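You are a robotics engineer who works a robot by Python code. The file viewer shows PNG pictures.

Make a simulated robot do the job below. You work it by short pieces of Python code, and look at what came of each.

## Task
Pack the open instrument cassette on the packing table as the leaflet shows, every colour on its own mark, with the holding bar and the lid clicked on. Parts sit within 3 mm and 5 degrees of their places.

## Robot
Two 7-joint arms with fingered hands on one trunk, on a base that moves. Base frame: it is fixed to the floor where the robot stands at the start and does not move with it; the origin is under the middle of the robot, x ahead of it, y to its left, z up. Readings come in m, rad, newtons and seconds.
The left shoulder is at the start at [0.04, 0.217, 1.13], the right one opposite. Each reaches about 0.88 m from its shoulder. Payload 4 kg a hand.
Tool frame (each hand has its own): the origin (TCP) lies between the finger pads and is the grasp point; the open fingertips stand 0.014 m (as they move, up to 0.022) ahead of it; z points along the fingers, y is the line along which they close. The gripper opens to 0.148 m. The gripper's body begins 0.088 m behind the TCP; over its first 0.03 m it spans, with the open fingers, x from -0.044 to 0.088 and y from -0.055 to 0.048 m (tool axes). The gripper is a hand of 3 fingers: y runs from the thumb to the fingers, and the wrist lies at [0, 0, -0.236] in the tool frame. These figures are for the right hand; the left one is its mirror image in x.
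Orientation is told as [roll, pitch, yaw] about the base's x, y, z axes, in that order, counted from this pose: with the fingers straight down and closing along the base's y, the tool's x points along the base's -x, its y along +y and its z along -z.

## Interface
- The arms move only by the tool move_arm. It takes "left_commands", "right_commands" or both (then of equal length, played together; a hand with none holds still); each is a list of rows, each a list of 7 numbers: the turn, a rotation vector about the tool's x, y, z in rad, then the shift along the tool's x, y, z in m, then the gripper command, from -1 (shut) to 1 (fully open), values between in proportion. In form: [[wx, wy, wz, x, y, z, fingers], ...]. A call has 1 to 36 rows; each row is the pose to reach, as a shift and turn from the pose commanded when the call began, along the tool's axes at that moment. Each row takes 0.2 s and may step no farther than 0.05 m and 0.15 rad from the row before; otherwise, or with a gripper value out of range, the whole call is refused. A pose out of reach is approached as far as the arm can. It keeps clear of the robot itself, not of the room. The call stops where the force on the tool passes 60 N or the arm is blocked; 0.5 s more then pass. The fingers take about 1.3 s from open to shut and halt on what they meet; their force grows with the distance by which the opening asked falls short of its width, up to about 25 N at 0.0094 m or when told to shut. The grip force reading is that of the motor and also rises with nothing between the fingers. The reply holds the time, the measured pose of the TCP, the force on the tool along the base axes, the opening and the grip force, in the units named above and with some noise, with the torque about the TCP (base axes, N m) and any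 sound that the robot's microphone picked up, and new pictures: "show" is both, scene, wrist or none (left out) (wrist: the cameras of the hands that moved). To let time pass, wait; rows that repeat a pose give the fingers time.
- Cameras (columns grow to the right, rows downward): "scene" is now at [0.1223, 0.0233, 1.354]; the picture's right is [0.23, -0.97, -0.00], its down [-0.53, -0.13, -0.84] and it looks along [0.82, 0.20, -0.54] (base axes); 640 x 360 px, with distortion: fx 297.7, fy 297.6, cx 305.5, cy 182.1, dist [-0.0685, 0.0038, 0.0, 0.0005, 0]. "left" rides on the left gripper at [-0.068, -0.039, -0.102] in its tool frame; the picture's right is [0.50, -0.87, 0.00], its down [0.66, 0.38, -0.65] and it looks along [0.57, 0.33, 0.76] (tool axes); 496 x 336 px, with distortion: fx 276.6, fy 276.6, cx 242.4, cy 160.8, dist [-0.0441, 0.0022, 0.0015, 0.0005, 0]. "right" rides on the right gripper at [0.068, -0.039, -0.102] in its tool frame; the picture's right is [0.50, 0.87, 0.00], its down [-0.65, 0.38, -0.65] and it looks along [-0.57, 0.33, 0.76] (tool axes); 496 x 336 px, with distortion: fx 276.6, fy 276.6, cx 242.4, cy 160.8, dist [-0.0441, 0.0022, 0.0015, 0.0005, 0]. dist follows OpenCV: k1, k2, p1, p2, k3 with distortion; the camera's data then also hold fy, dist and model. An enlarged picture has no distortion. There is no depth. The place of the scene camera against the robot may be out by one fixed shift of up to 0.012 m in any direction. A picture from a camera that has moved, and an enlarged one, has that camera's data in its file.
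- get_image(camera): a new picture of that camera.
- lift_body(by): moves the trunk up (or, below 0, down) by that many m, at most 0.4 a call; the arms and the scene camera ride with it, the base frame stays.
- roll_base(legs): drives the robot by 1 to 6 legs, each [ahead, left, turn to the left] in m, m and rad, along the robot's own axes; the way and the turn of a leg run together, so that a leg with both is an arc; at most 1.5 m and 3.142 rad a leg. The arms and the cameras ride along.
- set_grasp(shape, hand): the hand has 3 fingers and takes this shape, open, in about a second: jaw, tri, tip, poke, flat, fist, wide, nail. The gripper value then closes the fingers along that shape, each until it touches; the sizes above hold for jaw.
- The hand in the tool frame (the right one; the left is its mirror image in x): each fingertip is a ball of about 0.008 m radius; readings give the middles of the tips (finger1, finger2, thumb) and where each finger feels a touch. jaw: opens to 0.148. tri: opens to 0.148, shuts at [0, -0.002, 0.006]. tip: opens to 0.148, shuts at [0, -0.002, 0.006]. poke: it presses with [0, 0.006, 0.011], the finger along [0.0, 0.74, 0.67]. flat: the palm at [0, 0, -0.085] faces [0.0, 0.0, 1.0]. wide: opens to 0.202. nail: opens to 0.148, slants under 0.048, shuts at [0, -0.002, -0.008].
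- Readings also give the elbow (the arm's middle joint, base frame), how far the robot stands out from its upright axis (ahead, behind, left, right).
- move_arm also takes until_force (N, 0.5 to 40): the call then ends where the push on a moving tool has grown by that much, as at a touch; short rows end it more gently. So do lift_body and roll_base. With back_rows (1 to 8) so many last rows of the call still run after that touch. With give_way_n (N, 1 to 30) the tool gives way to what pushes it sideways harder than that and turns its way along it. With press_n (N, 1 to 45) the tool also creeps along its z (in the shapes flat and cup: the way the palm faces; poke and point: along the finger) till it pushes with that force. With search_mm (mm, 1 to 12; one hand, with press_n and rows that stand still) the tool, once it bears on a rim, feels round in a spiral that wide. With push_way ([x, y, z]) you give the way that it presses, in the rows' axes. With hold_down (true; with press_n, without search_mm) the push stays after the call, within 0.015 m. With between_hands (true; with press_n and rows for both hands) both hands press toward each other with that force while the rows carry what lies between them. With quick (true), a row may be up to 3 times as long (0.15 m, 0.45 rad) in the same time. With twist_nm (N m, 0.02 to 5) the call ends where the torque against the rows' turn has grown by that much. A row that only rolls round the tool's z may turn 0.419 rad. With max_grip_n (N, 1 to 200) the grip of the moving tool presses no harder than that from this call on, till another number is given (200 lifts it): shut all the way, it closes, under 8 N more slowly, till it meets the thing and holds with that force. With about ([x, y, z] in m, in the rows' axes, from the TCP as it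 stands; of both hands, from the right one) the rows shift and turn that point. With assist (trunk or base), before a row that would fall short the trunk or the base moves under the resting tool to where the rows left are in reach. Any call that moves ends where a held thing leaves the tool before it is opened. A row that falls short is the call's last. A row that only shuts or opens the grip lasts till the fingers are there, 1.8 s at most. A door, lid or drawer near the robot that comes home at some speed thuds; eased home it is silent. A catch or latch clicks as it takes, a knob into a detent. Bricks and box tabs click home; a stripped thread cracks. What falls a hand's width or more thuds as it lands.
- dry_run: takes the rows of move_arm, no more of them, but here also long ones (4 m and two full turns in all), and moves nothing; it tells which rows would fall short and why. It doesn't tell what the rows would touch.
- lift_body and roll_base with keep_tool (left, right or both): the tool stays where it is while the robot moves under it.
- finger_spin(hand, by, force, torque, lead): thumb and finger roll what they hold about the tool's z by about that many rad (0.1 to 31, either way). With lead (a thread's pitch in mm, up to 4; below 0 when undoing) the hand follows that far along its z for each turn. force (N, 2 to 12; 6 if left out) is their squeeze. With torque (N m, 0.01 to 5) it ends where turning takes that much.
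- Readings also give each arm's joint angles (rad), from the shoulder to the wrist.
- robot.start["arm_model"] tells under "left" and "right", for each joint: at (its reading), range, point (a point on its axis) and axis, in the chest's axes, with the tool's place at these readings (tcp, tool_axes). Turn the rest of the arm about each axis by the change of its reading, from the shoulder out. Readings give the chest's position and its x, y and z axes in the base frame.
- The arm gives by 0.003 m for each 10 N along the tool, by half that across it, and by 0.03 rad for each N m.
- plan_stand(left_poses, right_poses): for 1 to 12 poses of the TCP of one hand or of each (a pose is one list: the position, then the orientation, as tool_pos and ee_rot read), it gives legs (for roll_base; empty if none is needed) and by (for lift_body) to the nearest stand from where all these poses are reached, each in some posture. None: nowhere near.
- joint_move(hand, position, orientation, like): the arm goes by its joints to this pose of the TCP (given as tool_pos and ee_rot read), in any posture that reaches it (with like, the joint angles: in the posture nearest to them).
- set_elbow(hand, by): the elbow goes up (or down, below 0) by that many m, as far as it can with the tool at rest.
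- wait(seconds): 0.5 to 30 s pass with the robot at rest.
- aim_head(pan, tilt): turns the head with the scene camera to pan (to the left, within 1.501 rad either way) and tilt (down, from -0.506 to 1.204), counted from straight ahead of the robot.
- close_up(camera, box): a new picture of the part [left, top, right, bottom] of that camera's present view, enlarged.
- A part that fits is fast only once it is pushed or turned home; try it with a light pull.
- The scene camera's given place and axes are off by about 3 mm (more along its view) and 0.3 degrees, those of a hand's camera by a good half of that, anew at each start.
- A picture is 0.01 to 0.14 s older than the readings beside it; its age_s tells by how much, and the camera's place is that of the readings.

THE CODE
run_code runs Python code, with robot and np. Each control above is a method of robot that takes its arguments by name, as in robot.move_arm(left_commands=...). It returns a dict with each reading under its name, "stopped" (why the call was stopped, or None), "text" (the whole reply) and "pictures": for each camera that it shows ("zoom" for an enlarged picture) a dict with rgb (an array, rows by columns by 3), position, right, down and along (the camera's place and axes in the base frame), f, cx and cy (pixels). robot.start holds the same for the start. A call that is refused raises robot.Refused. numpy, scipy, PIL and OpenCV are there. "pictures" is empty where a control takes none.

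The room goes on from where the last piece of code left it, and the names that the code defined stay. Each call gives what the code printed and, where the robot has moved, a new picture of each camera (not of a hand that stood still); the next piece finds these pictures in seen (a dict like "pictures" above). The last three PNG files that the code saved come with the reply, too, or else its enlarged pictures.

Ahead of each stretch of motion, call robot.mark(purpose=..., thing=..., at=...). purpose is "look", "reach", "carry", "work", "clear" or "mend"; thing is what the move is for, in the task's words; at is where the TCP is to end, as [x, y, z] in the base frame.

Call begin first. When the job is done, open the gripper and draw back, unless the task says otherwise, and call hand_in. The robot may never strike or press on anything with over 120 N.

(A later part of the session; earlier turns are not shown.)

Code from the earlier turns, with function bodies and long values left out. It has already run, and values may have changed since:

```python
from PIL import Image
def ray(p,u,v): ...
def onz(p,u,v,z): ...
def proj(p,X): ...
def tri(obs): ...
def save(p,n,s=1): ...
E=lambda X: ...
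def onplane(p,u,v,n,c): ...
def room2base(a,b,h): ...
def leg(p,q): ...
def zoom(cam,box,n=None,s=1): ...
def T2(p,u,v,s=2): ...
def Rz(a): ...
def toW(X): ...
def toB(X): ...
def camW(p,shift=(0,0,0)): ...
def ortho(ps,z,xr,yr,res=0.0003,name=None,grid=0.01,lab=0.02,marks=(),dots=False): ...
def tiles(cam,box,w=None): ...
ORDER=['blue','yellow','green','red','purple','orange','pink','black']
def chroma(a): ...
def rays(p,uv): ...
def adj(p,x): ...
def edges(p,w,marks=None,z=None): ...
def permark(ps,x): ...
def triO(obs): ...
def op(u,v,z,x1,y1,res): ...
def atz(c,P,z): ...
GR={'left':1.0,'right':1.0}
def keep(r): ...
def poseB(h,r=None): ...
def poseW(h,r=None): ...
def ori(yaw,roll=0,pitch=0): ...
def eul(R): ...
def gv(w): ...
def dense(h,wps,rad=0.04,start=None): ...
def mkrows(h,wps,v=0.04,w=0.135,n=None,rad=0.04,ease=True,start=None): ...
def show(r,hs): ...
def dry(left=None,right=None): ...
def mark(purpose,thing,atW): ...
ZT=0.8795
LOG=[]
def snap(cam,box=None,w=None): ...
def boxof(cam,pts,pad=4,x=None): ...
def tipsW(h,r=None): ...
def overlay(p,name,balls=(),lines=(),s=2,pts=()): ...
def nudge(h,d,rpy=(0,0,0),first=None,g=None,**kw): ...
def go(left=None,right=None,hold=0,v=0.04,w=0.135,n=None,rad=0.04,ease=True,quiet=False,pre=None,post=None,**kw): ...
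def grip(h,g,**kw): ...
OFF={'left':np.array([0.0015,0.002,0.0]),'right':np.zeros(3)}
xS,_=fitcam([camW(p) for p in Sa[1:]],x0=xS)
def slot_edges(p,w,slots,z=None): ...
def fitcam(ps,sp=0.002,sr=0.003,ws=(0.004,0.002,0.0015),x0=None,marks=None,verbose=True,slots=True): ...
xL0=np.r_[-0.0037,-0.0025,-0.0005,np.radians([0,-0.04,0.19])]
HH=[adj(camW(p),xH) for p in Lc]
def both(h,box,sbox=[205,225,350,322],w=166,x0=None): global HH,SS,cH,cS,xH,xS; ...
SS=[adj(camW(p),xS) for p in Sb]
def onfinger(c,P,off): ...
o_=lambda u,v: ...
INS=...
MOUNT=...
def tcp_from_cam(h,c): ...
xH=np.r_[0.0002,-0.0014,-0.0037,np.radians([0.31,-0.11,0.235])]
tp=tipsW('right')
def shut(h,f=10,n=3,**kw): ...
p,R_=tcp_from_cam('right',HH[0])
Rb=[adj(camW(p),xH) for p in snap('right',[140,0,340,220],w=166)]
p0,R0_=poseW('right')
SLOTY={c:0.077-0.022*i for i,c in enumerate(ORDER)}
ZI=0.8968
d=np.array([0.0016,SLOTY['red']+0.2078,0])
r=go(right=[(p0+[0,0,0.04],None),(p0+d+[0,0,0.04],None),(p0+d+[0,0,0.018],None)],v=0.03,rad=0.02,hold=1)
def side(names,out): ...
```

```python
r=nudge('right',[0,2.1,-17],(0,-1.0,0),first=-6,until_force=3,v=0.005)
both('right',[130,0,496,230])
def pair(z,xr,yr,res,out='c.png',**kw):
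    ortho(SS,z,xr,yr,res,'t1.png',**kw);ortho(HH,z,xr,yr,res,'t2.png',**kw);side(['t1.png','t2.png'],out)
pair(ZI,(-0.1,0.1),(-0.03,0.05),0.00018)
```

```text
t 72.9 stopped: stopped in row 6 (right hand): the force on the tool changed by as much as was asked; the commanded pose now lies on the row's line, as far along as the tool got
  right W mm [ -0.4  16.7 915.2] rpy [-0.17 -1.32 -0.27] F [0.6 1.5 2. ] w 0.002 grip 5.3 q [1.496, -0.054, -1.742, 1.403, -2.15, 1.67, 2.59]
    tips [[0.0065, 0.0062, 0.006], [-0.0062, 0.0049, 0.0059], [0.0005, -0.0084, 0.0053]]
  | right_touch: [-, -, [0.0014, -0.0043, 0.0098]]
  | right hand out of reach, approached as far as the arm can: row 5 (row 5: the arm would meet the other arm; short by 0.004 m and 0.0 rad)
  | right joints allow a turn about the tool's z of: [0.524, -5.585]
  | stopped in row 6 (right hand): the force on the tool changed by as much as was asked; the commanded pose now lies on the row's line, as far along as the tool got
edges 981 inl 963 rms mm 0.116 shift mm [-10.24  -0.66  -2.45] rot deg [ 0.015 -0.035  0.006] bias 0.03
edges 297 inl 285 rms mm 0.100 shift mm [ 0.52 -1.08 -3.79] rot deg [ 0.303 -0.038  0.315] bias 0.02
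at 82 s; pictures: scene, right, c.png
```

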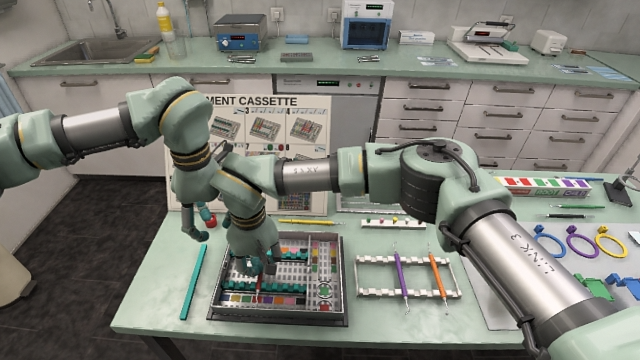

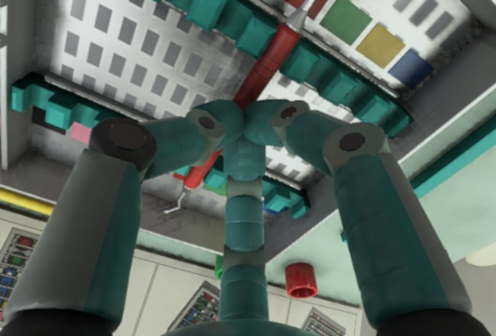

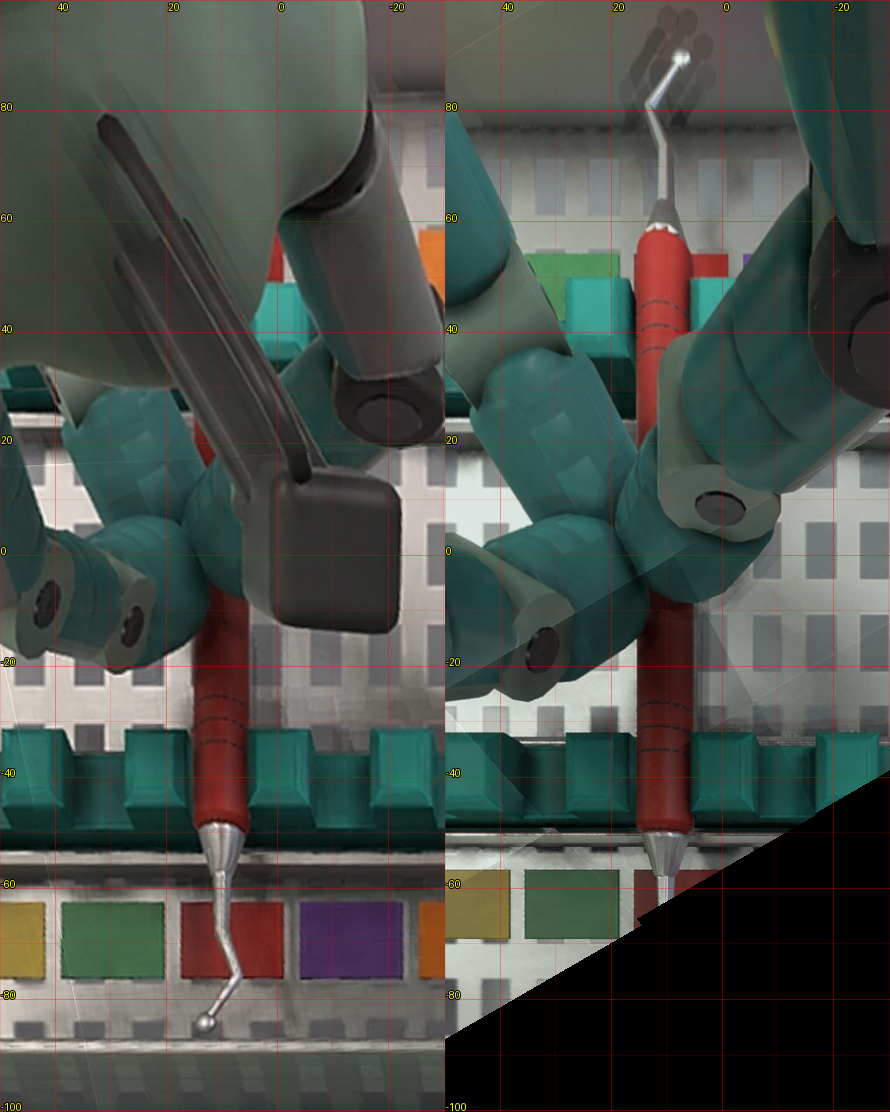

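```python
mark('clear','red instrument',poseW('right')[0]+[0,0,0.06])
r=grip('right',gv(0.024))
both('right',[130,0,496,230]);pair(ZI,(-0.1,0.1),(-0.03,0.05),0.00018)
```

```text
t 84.5 stopped: None
  right W mm [  0.   17.1 915. ] rpy [-0.17 -1.32 -0.38] F [-0.8  0.2 -0.2] w 0.0243 grip 0.1 q [1.496, -0.058, -1.742, 1.4, -2.15, 1.67, 2.59]
    tips [[0.0167, 0.0101, 0.0067], [-0.0171, 0.0105, 0.0059], [0.0, -0.0202, 0.0059]]
  | left_mean force: [0.05, 0.05, 0.13]
  | right_mean force: [-0.09, -0.7, 0.55]
  | right joints allow a turn about the tool's z of: [0.349, -5.585]
edges 975 inl 956 rms mm 0.113 shift mm [-10.43  -0.03  -2.42] rot deg [-0.02  -0.045 -0.023] bias 0.04
edges 379 inl 370 rms mm 0.103 shift mm [ 0.47 -0.93 -3.83] rot deg [ 0.248 -0.053  0.308] bias 0.01
at 84 s; pictures: scene, right, c.png
```

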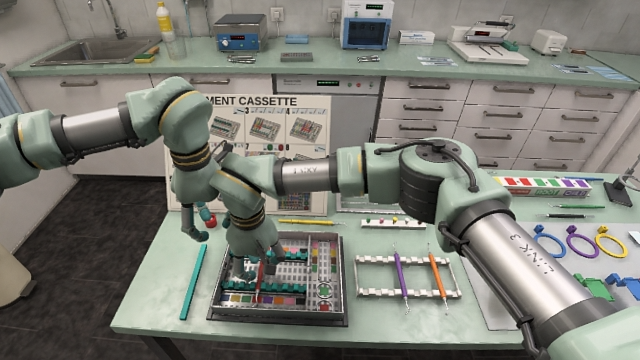

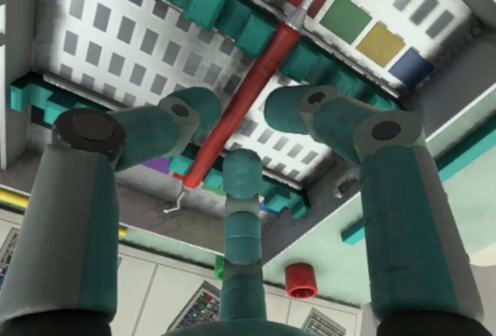

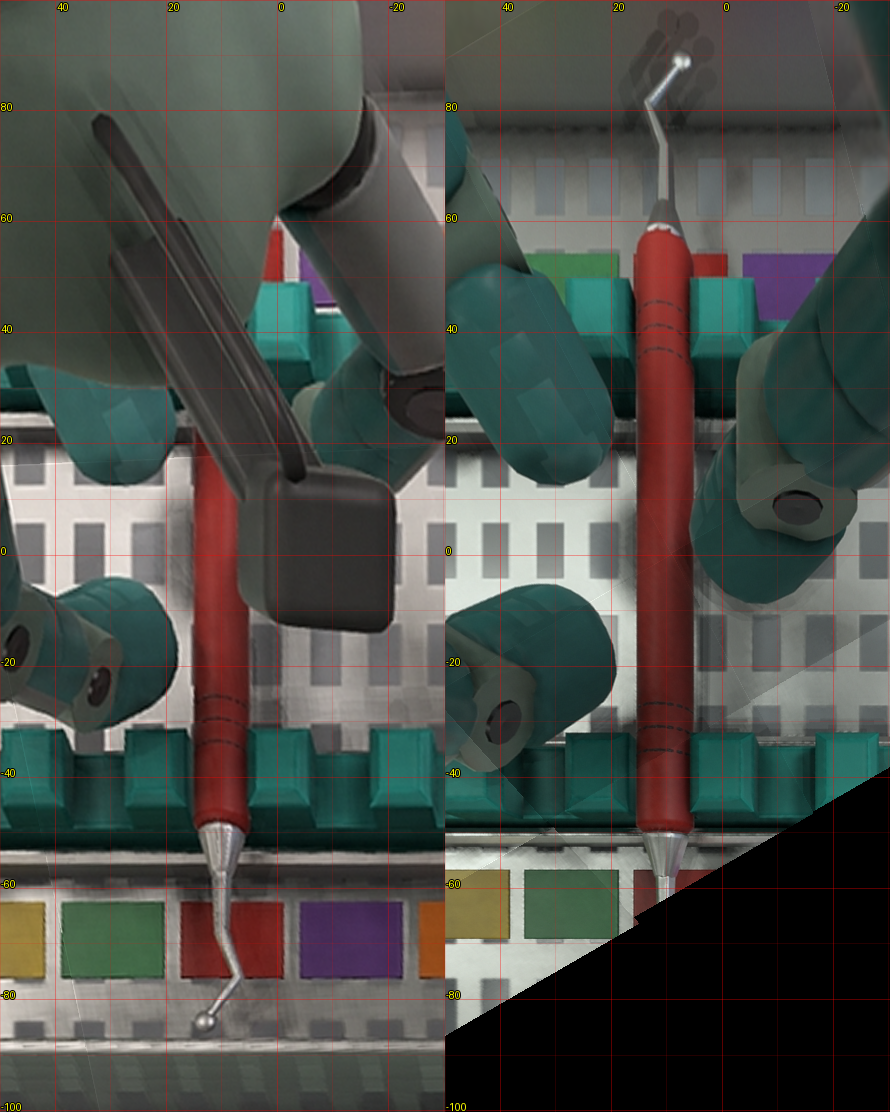

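```python
p0,R0_=poseW('right')
mark('clear','red instrument',[0.03,-0.40,1.02])
r=go(right=[(p0+[0,-0.01,0.06],ori(0)),([0.03,-0.40,1.02],ori(88))],rad=0.035)
Sa=snap('scene',[205,225,350,322]);xS,_=fitcam([camW(p) for p in Sa[1:]],x0=xS);SS=[adj(camW(p),xS) for p in Sa];cS=SS[0]['position']
Lc=snap('left',[225,0,400,100],w=100);print(Lc[0]['position'])
ortho(SS,0.8975,(-0.1,0.1),(-0.03,0.05),0.00015,'a.png')
save(zoom('scene',[205,255,312,315]),'b.png',2)
save(zoom('left',[330,40,430,110]),'c.png',2)
```

```text
t 88.9 stopped: None
  right W mm [  29.2 -397.  1021. ] rpy [ 0.29  0.   87.92] F [-0.6  0.1 -1. ] w 0.0243 grip 0.0 q [1.915, 0.93, -1.995, 1.817, -1.908, 1.66, 0.41]
    tips [[0.0167, 0.0101, 0.0067], [-0.0171, 0.0105, 0.0059], [0.0, -0.0202, 0.0059]]
  | right joints allow a turn about the tool's z of: [2.618, -3.316]
edges 1433 inl 1412 rms mm 0.117 shift mm [-10.34   0.4   -2.15] rot deg [-0.052 -0.027 -0.033] bias 0.05
[0.6965 0.1942 1.1189]
at 89 s; pictures: scene, right, a.png, b.png, c.png
```

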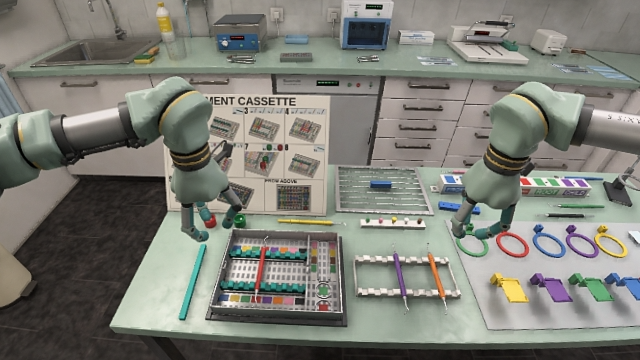

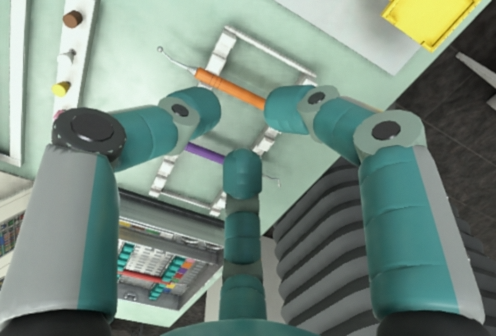

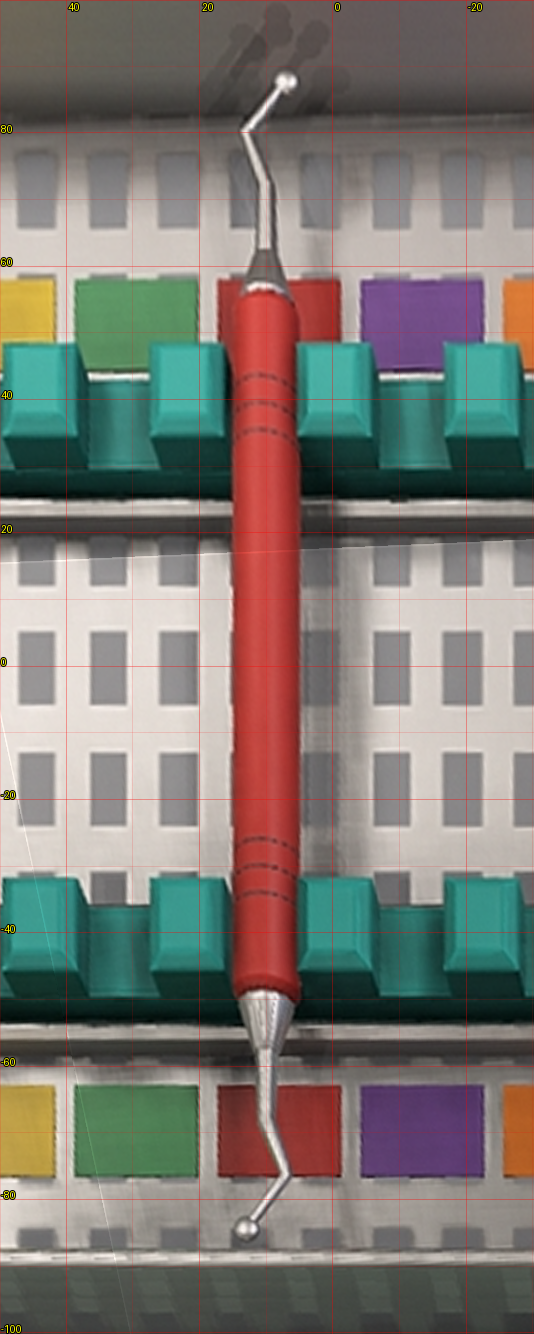

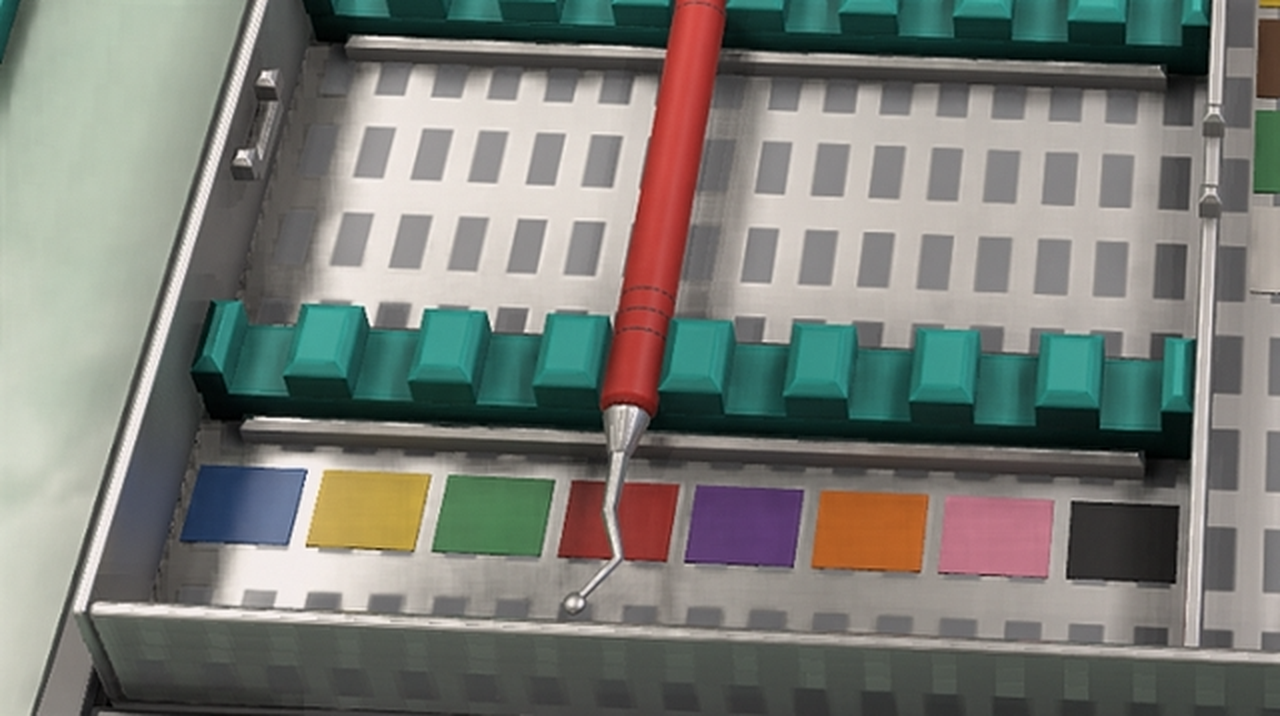

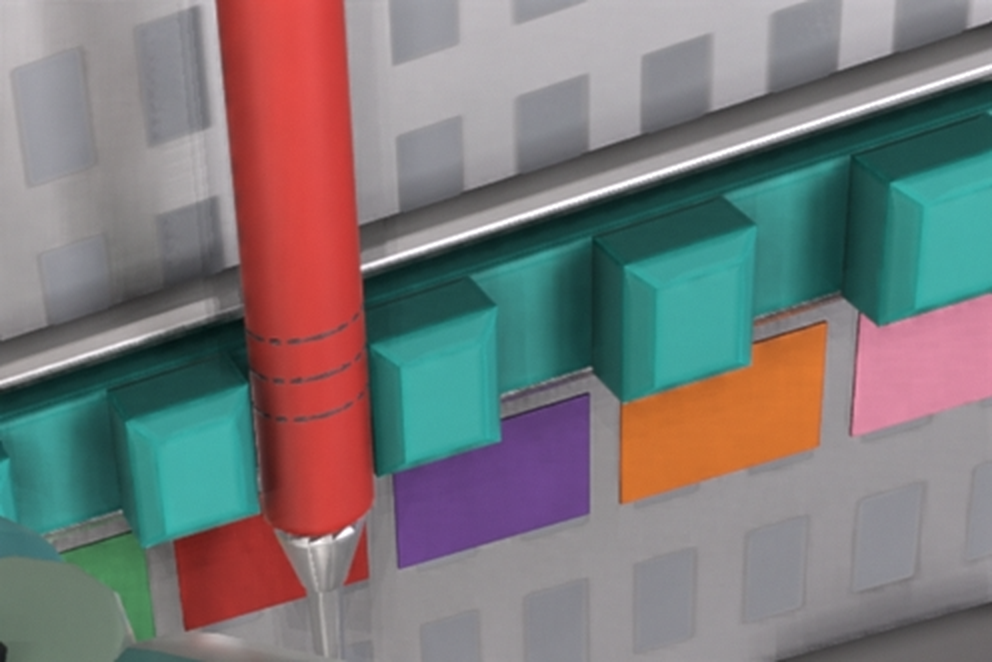

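```python
OFF['left']=np.array([0.0015,0.003,0.001])
INS['yellow']=np.array([0.1492,-0.0944,ZT+0.0049])
Ry=ori(-91.05);pg=INS['yellow']+Ry@np.array([0,0.002,-0.0105])+OFF['left'];print(pg)
lw=[(pg+[-0.02,0.02,0.09],ori(-80),gv(0.02)),(pg+[0,0,0.06],Ry),(pg+[0,0,0.028],Ry)]
dry(left=lw)
mark('reach','yellow instrument',pg)
r=go(left=lw,rad=0.04,hold=1)
both('left',[0,0,496,250],x0=xL0)
p,R_=tcp_from_cam('left',HH[0]);print(p,eul(R_))
pair(ZT+0.0049,(0.09,0.2),(-0.19,0.0),0.00028)
save(zoom('scene',[255,180,362,240]),'a.png',2)
```

```text
[ 0.1527 -0.0914  0.8959]
16 every row is in reach
left fingertips at the last pose, as now bent (base frame): [[0.687, 0.394, 0.918], [0.672, 0.35, 0.918], [0.717, 0.36, 0.918]]
t 92.6 stopped: None
  left W mm [153.4 -93.6 924.3] rpy [ -0.29   0.29 -91.31] F [-0.1 -0.  -1. ] w 0.0199 grip 0.0 q [1.532, -0.084, -1.843, 0.712, -1.883, 1.637, -2.916]
    tips [[-0.0148, 0.009, 0.0054], [0.016, 0.009, 0.0068], [-0.0009, -0.0184, 0.0056]]
  | left joints allow a turn about the tool's z of: [0.0, -6.109]
edges 1470 inl 1442 rms mm 0.124 shift mm [-10.14   0.49  -2.05] rot deg [-0.056 -0.014 -0.038] bias 0.06
edges 274 inl 267 rms mm 0.080 shift mm [-2.29 -3.07 -0.7 ] rot deg [ 0.046 -0.093  0.216] bias 0.01
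[ 0.1528 -0.096   0.9228] [ -0.2185   0.3087 -91.0626]
at 93 s; pictures: scene, left, c.png, a.png
```

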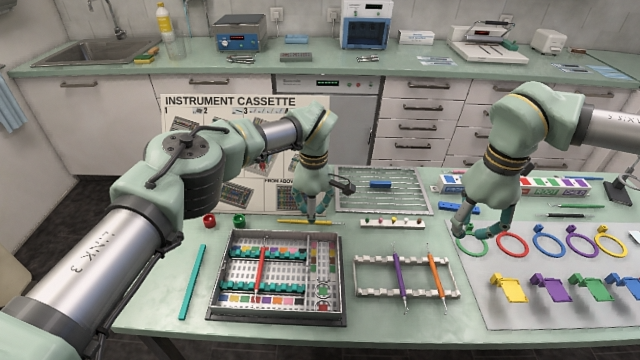

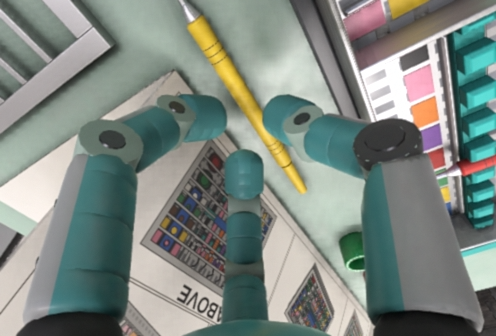

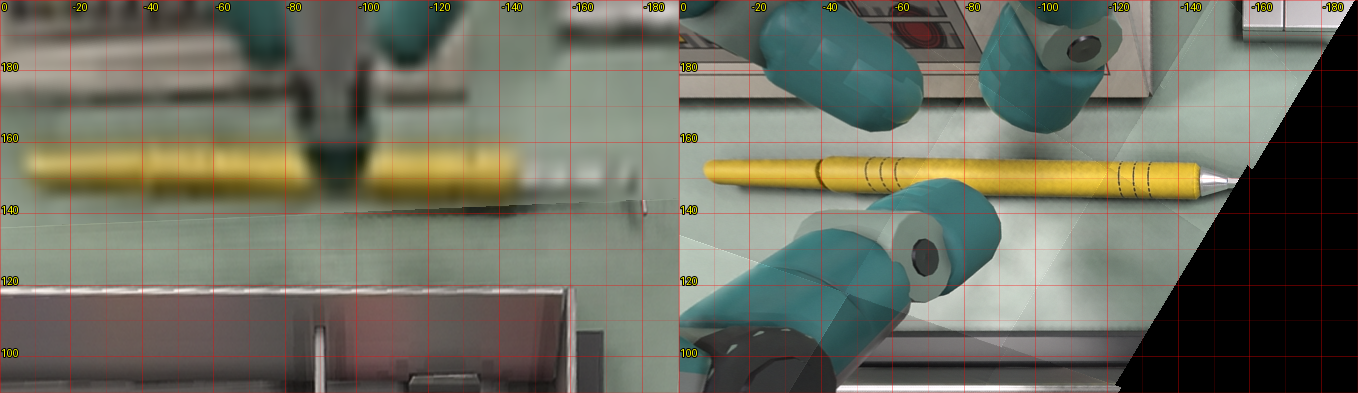

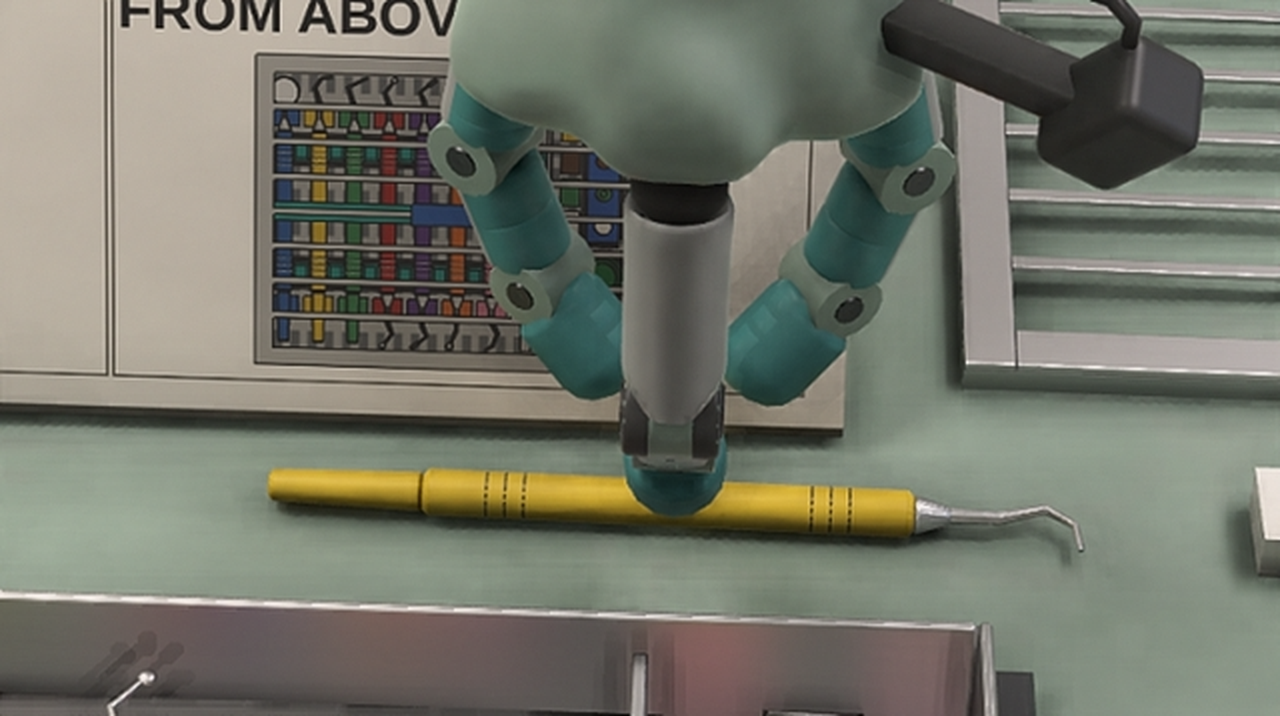

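```python
r=nudge('left',[0.7,2.0,-31],first=-8,until_force=2.5,v=0.005)
both('left',[0,0,496,250])
p,R_=tcp_from_cam('left',HH[0]);print(p,eul(R_))
ortho(HH,ZT+0.0049,(0.09,0.2),(-0.19,0.0),0.00018,'b.png')
save(zoom('scene',[255,185,362,245]),'a.png',2)
```

```text
t 95.1 stopped: stopped in row 9 (left hand): the force on the tool changed by as much as was asked; the commanded pose now lies on the row's line, as far along as the tool got
  left W mm [152.2 -92.2 897.1] rpy [ -0.29   0.29 -91.31] F [ 0.  -0.7  0.6] w 0.0202 grip 0.1 q [1.482, -0.094, -1.85, 0.679, -1.888, 1.592, -2.913]
    tips [[-0.0148, 0.009, 0.0054], [0.0148, 0.0086, 0.0054], [-0.0009, -0.0184, 0.0056]]
  | left joints allow a turn about the tool's z of: [0.0, -6.109]
  | stopped in row 9 (left hand): the force on the tool changed by as much as was asked; the commanded pose now lies on the row's line, as far along as the tool got
edges 1458 inl 1431 rms mm 0.124 shift mm [-10.1    0.41  -2.04] rot deg [-0.062 -0.004 -0.038] bias 0.06
edges 256 inl 232 rms mm 0.070 shift mm [-1.95 -2.85 -0.49] rot deg [-0.065 -0.078  0.309] bias 0.04
[ 0.1518 -0.0947  0.8939] [ -0.2905   0.2536 -91.0149]
at 95 s; pictures: scene, left, b.png, a.png
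```

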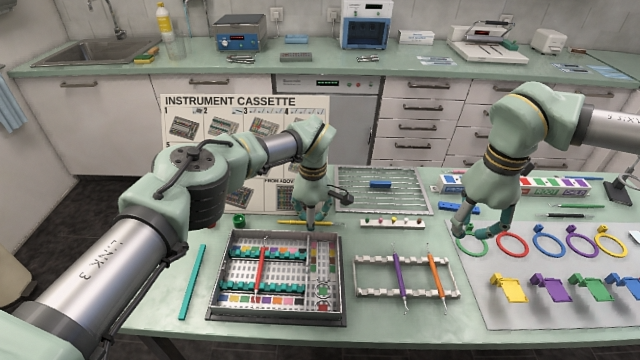

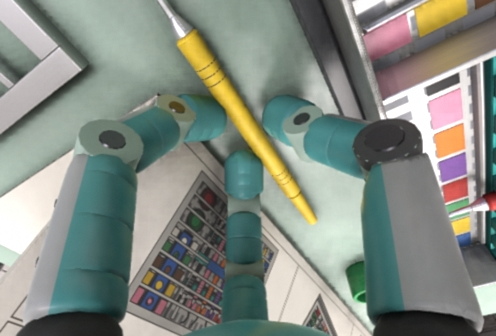

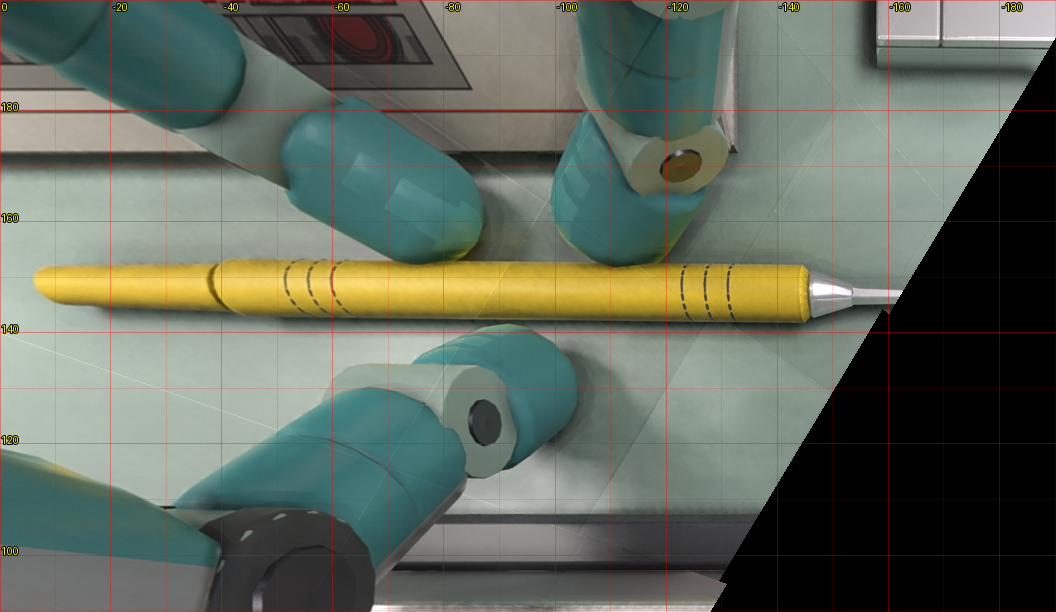

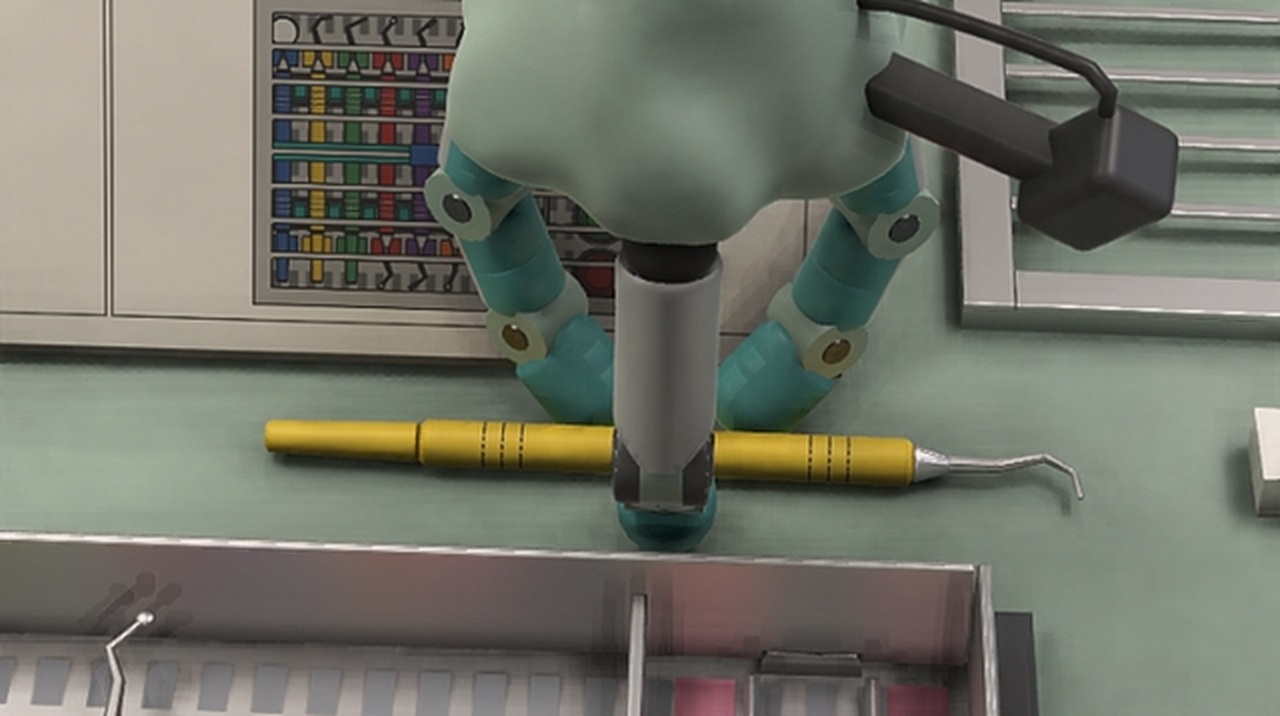

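```python
r=shut('left',10)
both('left',[0,0,496,250])
p,R_=tcp_from_cam('left',HH[0]);print(p,eul(R_))
ortho(HH,ZT+0.0049,(0.09,0.2),(-0.19,0.0),0.00018,'b.png')
save(zoom('scene',[255,185,362,245]),'a.png',2)
```

```text
t 97.3 stopped: None
  left W mm [152.8 -89.7 896. ] rpy [ -0.29   0.29 -91.31] F [ 0.3 -0.1  0.6] w 0.0061 grip 6.0 q [1.484, -0.084, -1.85, 0.7, -1.89, 1.588, -2.902]
    tips [[-0.0072, 0.0036, 0.0064], [0.0056, 0.0033, 0.0053], [-0.0005, -0.0148, 0.0057]]
  | left_mean force: [-0.18, -0.06, 1.04]
  | left_touch: [-, -, [0.0002, -0.0098, 0.0089]]
  | right_mean force: [0.03, 0.14, -0.09]
  | left joints allow a turn about the tool's z of: [0.0, -6.109]
edges 1474 inl 1434 rms mm 0.121 shift mm [-10.18   0.35  -2.07] rot deg [-0.054 -0.01  -0.037] bias 0.06
edges 283 inl 251 rms mm 0.063 shift mm [-1.86 -1.93  0.03] rot deg [-0.024 -0.081  0.304] bias 0.03
[ 0.1508 -0.093   0.8948] [ -0.3262   0.1591 -90.9836]
at 97 s; pictures: scene, left, b.png, a.png
```

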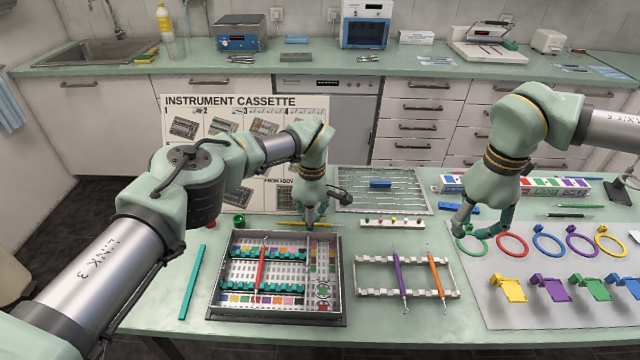

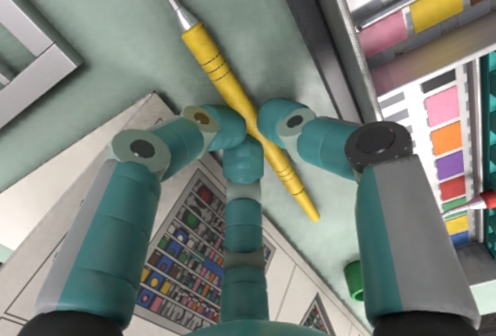

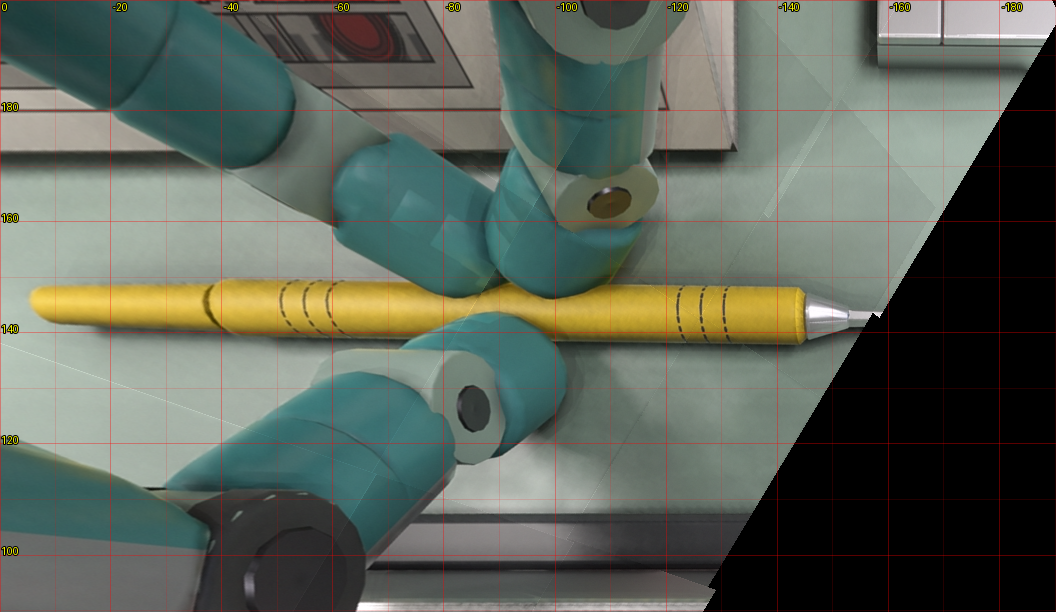

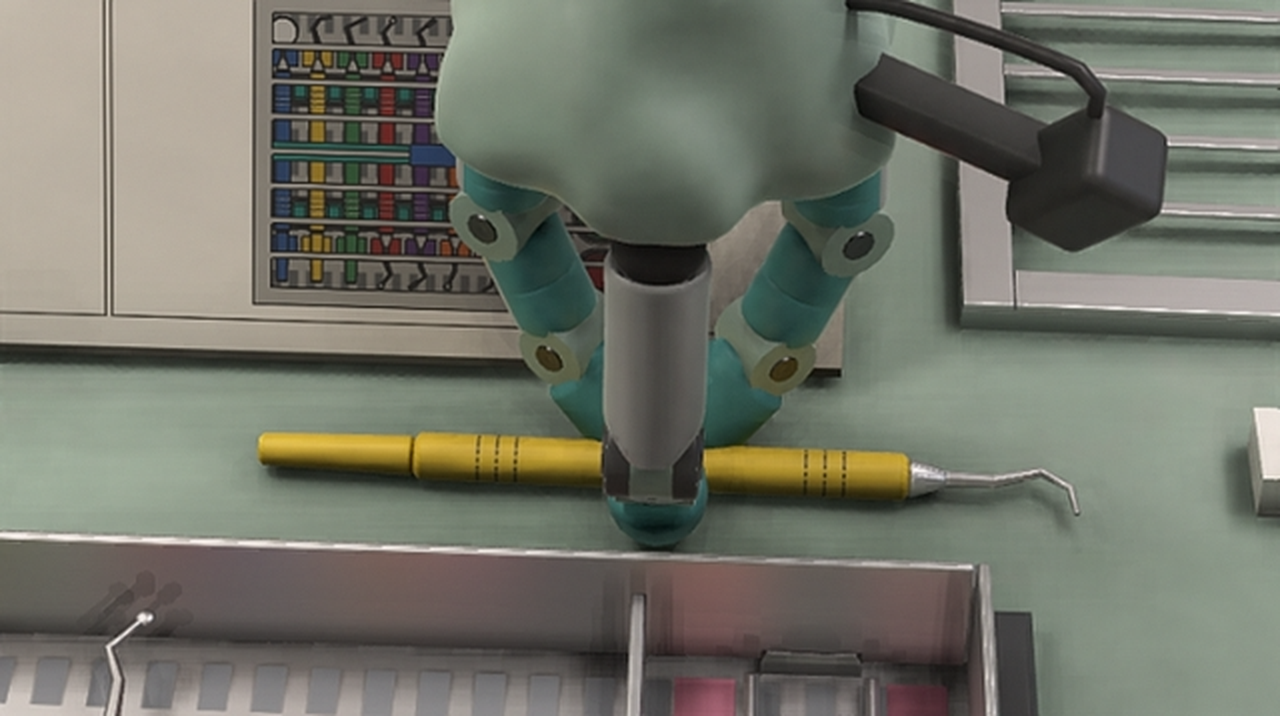

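```python
p0,R0_=poseW('left')
pt=np.array([0,0.055+0.0071,0.8980+0.0105])+OFF['left']
mark('carry','yellow instrument',pt)
r=go(left=[(p0+[-0.003,0,0.055],ori(-88)),(pt+[0,0,0.045],ori(0)),(pt+[0,0,0.016],ori(0))],v=0.03,rad=0.025,hold=1)
both('left',[130,0,496,230],x0=xL0)
p,R_=tcp_from_cam('left',HH[0]);print(p,eul(R_))
pair(0.914,(-0.1,0.1),(0.015,0.095),0.00018)
```

```text
t 101.8 stopped: None
  left W mm [  1.6  64.4 922. ] rpy [ 0.   -0.17 -0.09] F [ 0.2  0.8 -0.6] w 0.0045 grip 5.1 q [1.492, 0.613, -1.707, 1.854, -2.204, 1.691, -0.873]
    tips [[-0.0072, 0.0036, 0.0064], [0.0053, 0.004, 0.0065], [-0.0003, -0.0135, 0.0063]]
  | left_touch: [-, -, [0.0003, -0.0095, 0.0097]]
  | left joints allow a turn about the tool's z of: [2.269, -4.363]
edges 1209 inl 1185 rms mm 0.127 shift mm [-10.21   0.21  -2.07] rot deg [-0.036 -0.019 -0.032] bias 0.06
edges 182 inl 171 rms mm 0.100 shift mm [-2.84 -1.21 -0.25] rot deg [0.031 0.059 0.289] bias 0.07
[-0.0014  0.0631  0.921 ] [-0.1149 -0.2285  0.3205]
at 102 s; pictures: scene, left, c.png
```

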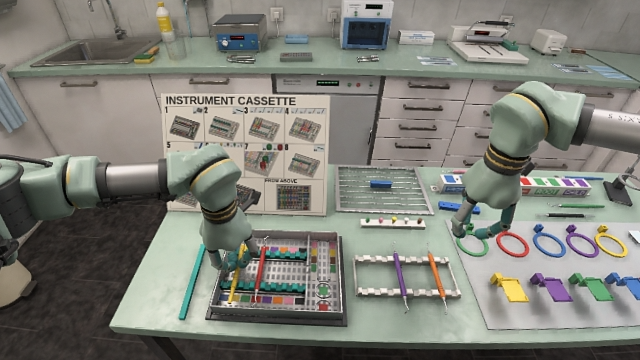

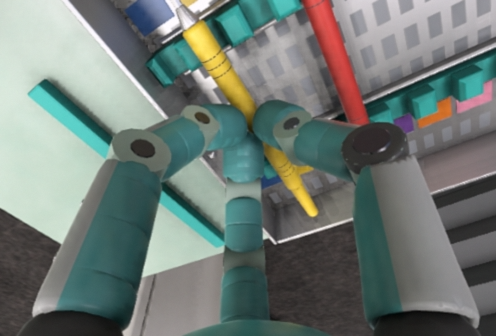

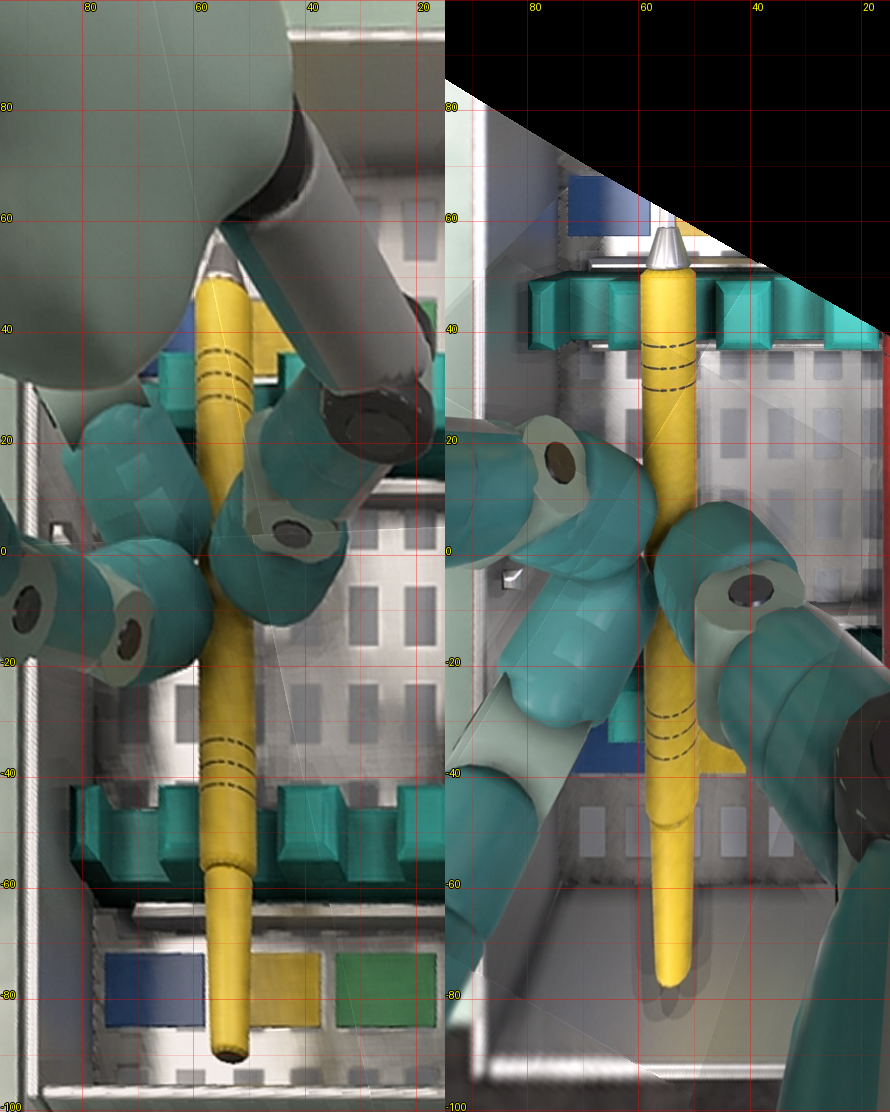

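```python
r=nudge('left',[1.0,-0.8,-11],(0,1.5,0),first=-3,until_force=3,v=0.004)
both('left',[130,0,496,230],x0=xL0)
p,R_=tcp_from_cam('left',HH[0]);print(p,eul(R_))
ZI=0.898
pair(ZI,(-0.1,0.1),(0.015,0.095),0.00018)
```

```text
t 103.1 stopped: None
  left W mm [  2.3  62.7 911.8] rpy [-0.11  1.38 -0.04] F [-1.1  0.4  0.4] w 0.0045 grip 5.3 q [1.477, 0.595, -1.712, 1.81, -2.187, 1.686, -0.899]
    tips [[-0.0072, 0.0036, 0.0064], [0.0053, 0.004, 0.0065], [-0.0003, -0.0135, 0.0063]]
  | left_touch: [-, -, [0.0, -0.0095, 0.0094]]
  | left joints allow a turn about the tool's z of: [2.269, -4.363]
edges 1199 inl 1169 rms mm 0.126 shift mm [-10.31   0.17  -2.16] rot deg [-0.04  -0.026 -0.029] bias 0.05
edges 157 inl 150 rms mm 0.117 shift mm [-1.85 -1.29 -0.84] rot deg [0.05  0.016 0.222] bias 0.01
[0.0001 0.0613 0.9112] [-0.1229  1.3359  0.2721]
at 103 s; pictures: scene, left, c.png
```

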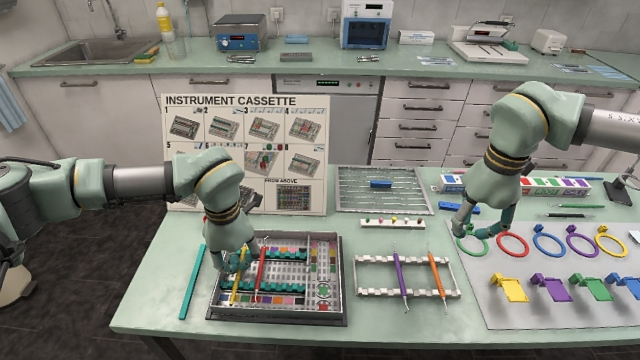

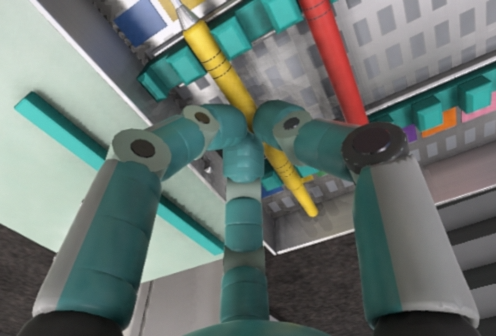

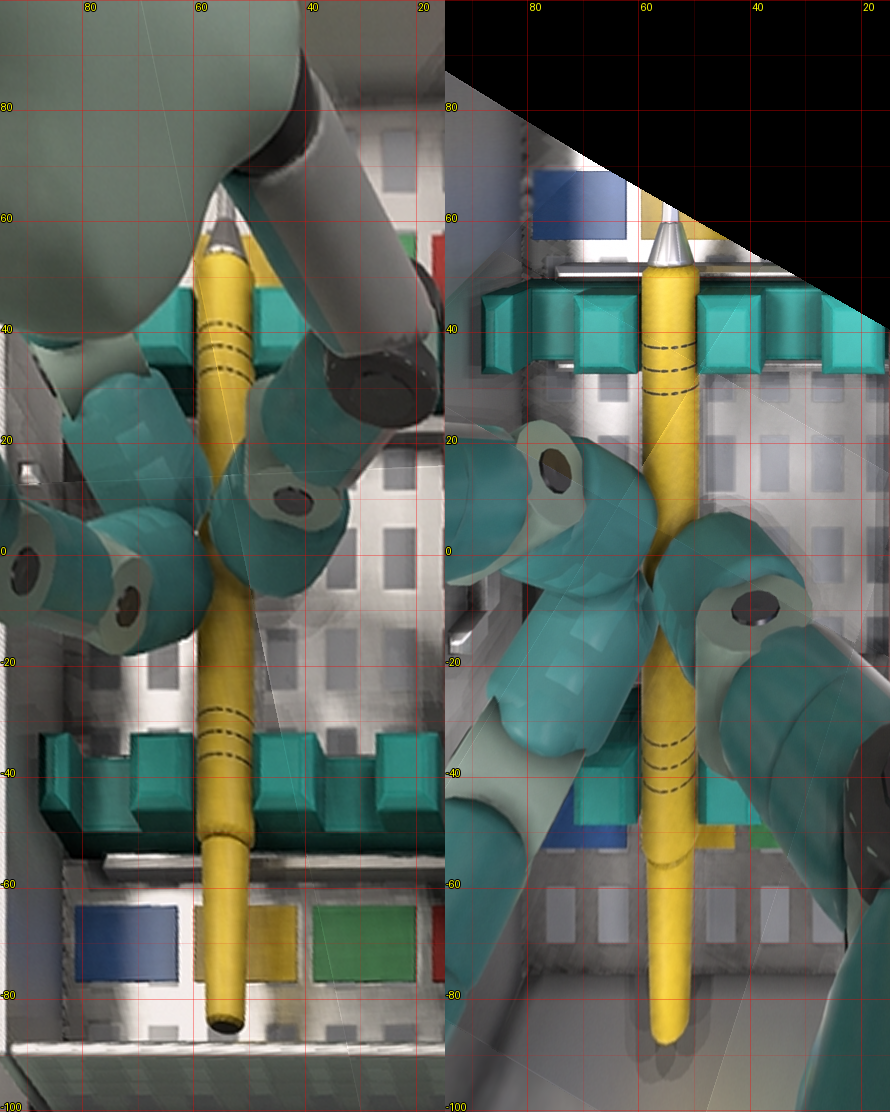

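```python
p0,R0_=poseW('left')
mark('clear','yellow instrument',[-0.06,0.2,1.03])
r=grip('left',gv(0.02))
r=go(left=[(p0+[0,0,0.06],ori(0)),([-0.06,0.2,1.03],ori(0))],rad=0.035)
C=toW(r['chest position']);print(C)
Lp=camW(seen['left']) if False else camW(robot.get_image(camera='left')['pictures']['left']);save(Lp,'b.png',2)
Rp=camW(robot.get_image(camera='right')['pictures']['right'])
def axdist(p,u,v,C):
    o,d=ray(p,u,v);t=((C-o)[:2]@d[:2])/(d[:2]@d[:2]);X=o+t*d;return np.round(np.linalg.norm((X-C)[:2]),3),np.round(X[2],3)
print([axdist(Rp,u,v,C) for u,v in [(352,135),(320,160),(290,195),(272,250),(275,290)]])
Sa=snap('scene',[205,225,350,322]);xS,_=fitcam([camW(p) for p in Sa[1:]],x0=xS);SS=[adj(camW(p),xS) for p in Sa];cS=SS[0]['position']
ortho(SS,ZI,(-0.1,0.1),(-0.1,0.1),0.0002,'a.png')
```

```text
t 104.0 stopped: None
  left W mm [  2.4  62.6 911.9] rpy [-0.11  1.38 -0.04] F [ 0.1 -0.6 -0.5] w 0.0191 grip 0.1 q [1.477, 0.595, -1.712, 1.81, -2.187, 1.686, -0.899]
    tips [[-0.0151, 0.0092, 0.0058], [0.0153, 0.0086, 0.0062], [0.0008, -0.0181, 0.0063]]
  | left_mean force: [-0.08, -0.06, 0.06]
  | right_mean force: [0.08, 0.06, -0.04]
  | left joints allow a turn about the tool's z of: [2.269, -4.363]
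t 106.2 stopped: None
  left W mm [ -60.   202.8 1029.2] rpy [-0.11 -0.29 -0.04] F [0.5 0.1 0.2] w 0.0194 grip 0.0 q [1.765, 1.038, -1.717, 2.096, -2.073, 1.859, -1.157]
    tips [[-0.0159, 0.0092, 0.0064], [0.0153, 0.0086, 0.0062], [0.0008, -0.0181, 0.0063]]
  | left joints allow a turn about the tool's z of: [1.92, -4.712]
[-0.4613 -0.1052  1.235 ]
[(np.float64(0.075), np.float64(0.396)), (np.float64(0.048), np.float64(0.448)), (np.float64(0.163), np.float64(0.582)), (np.float64(0.229), np.float64(0.766)), (np.float64(0.231), np.float64(0.862))]
edges 1346 inl 1317 rms mm 0.124 shift mm [-10.27   0.4   -2.22] rot deg [-0.048 -0.027 -0.035] bias 0.06
at 106 s; pictures: scene, left, b.png, a.png
```

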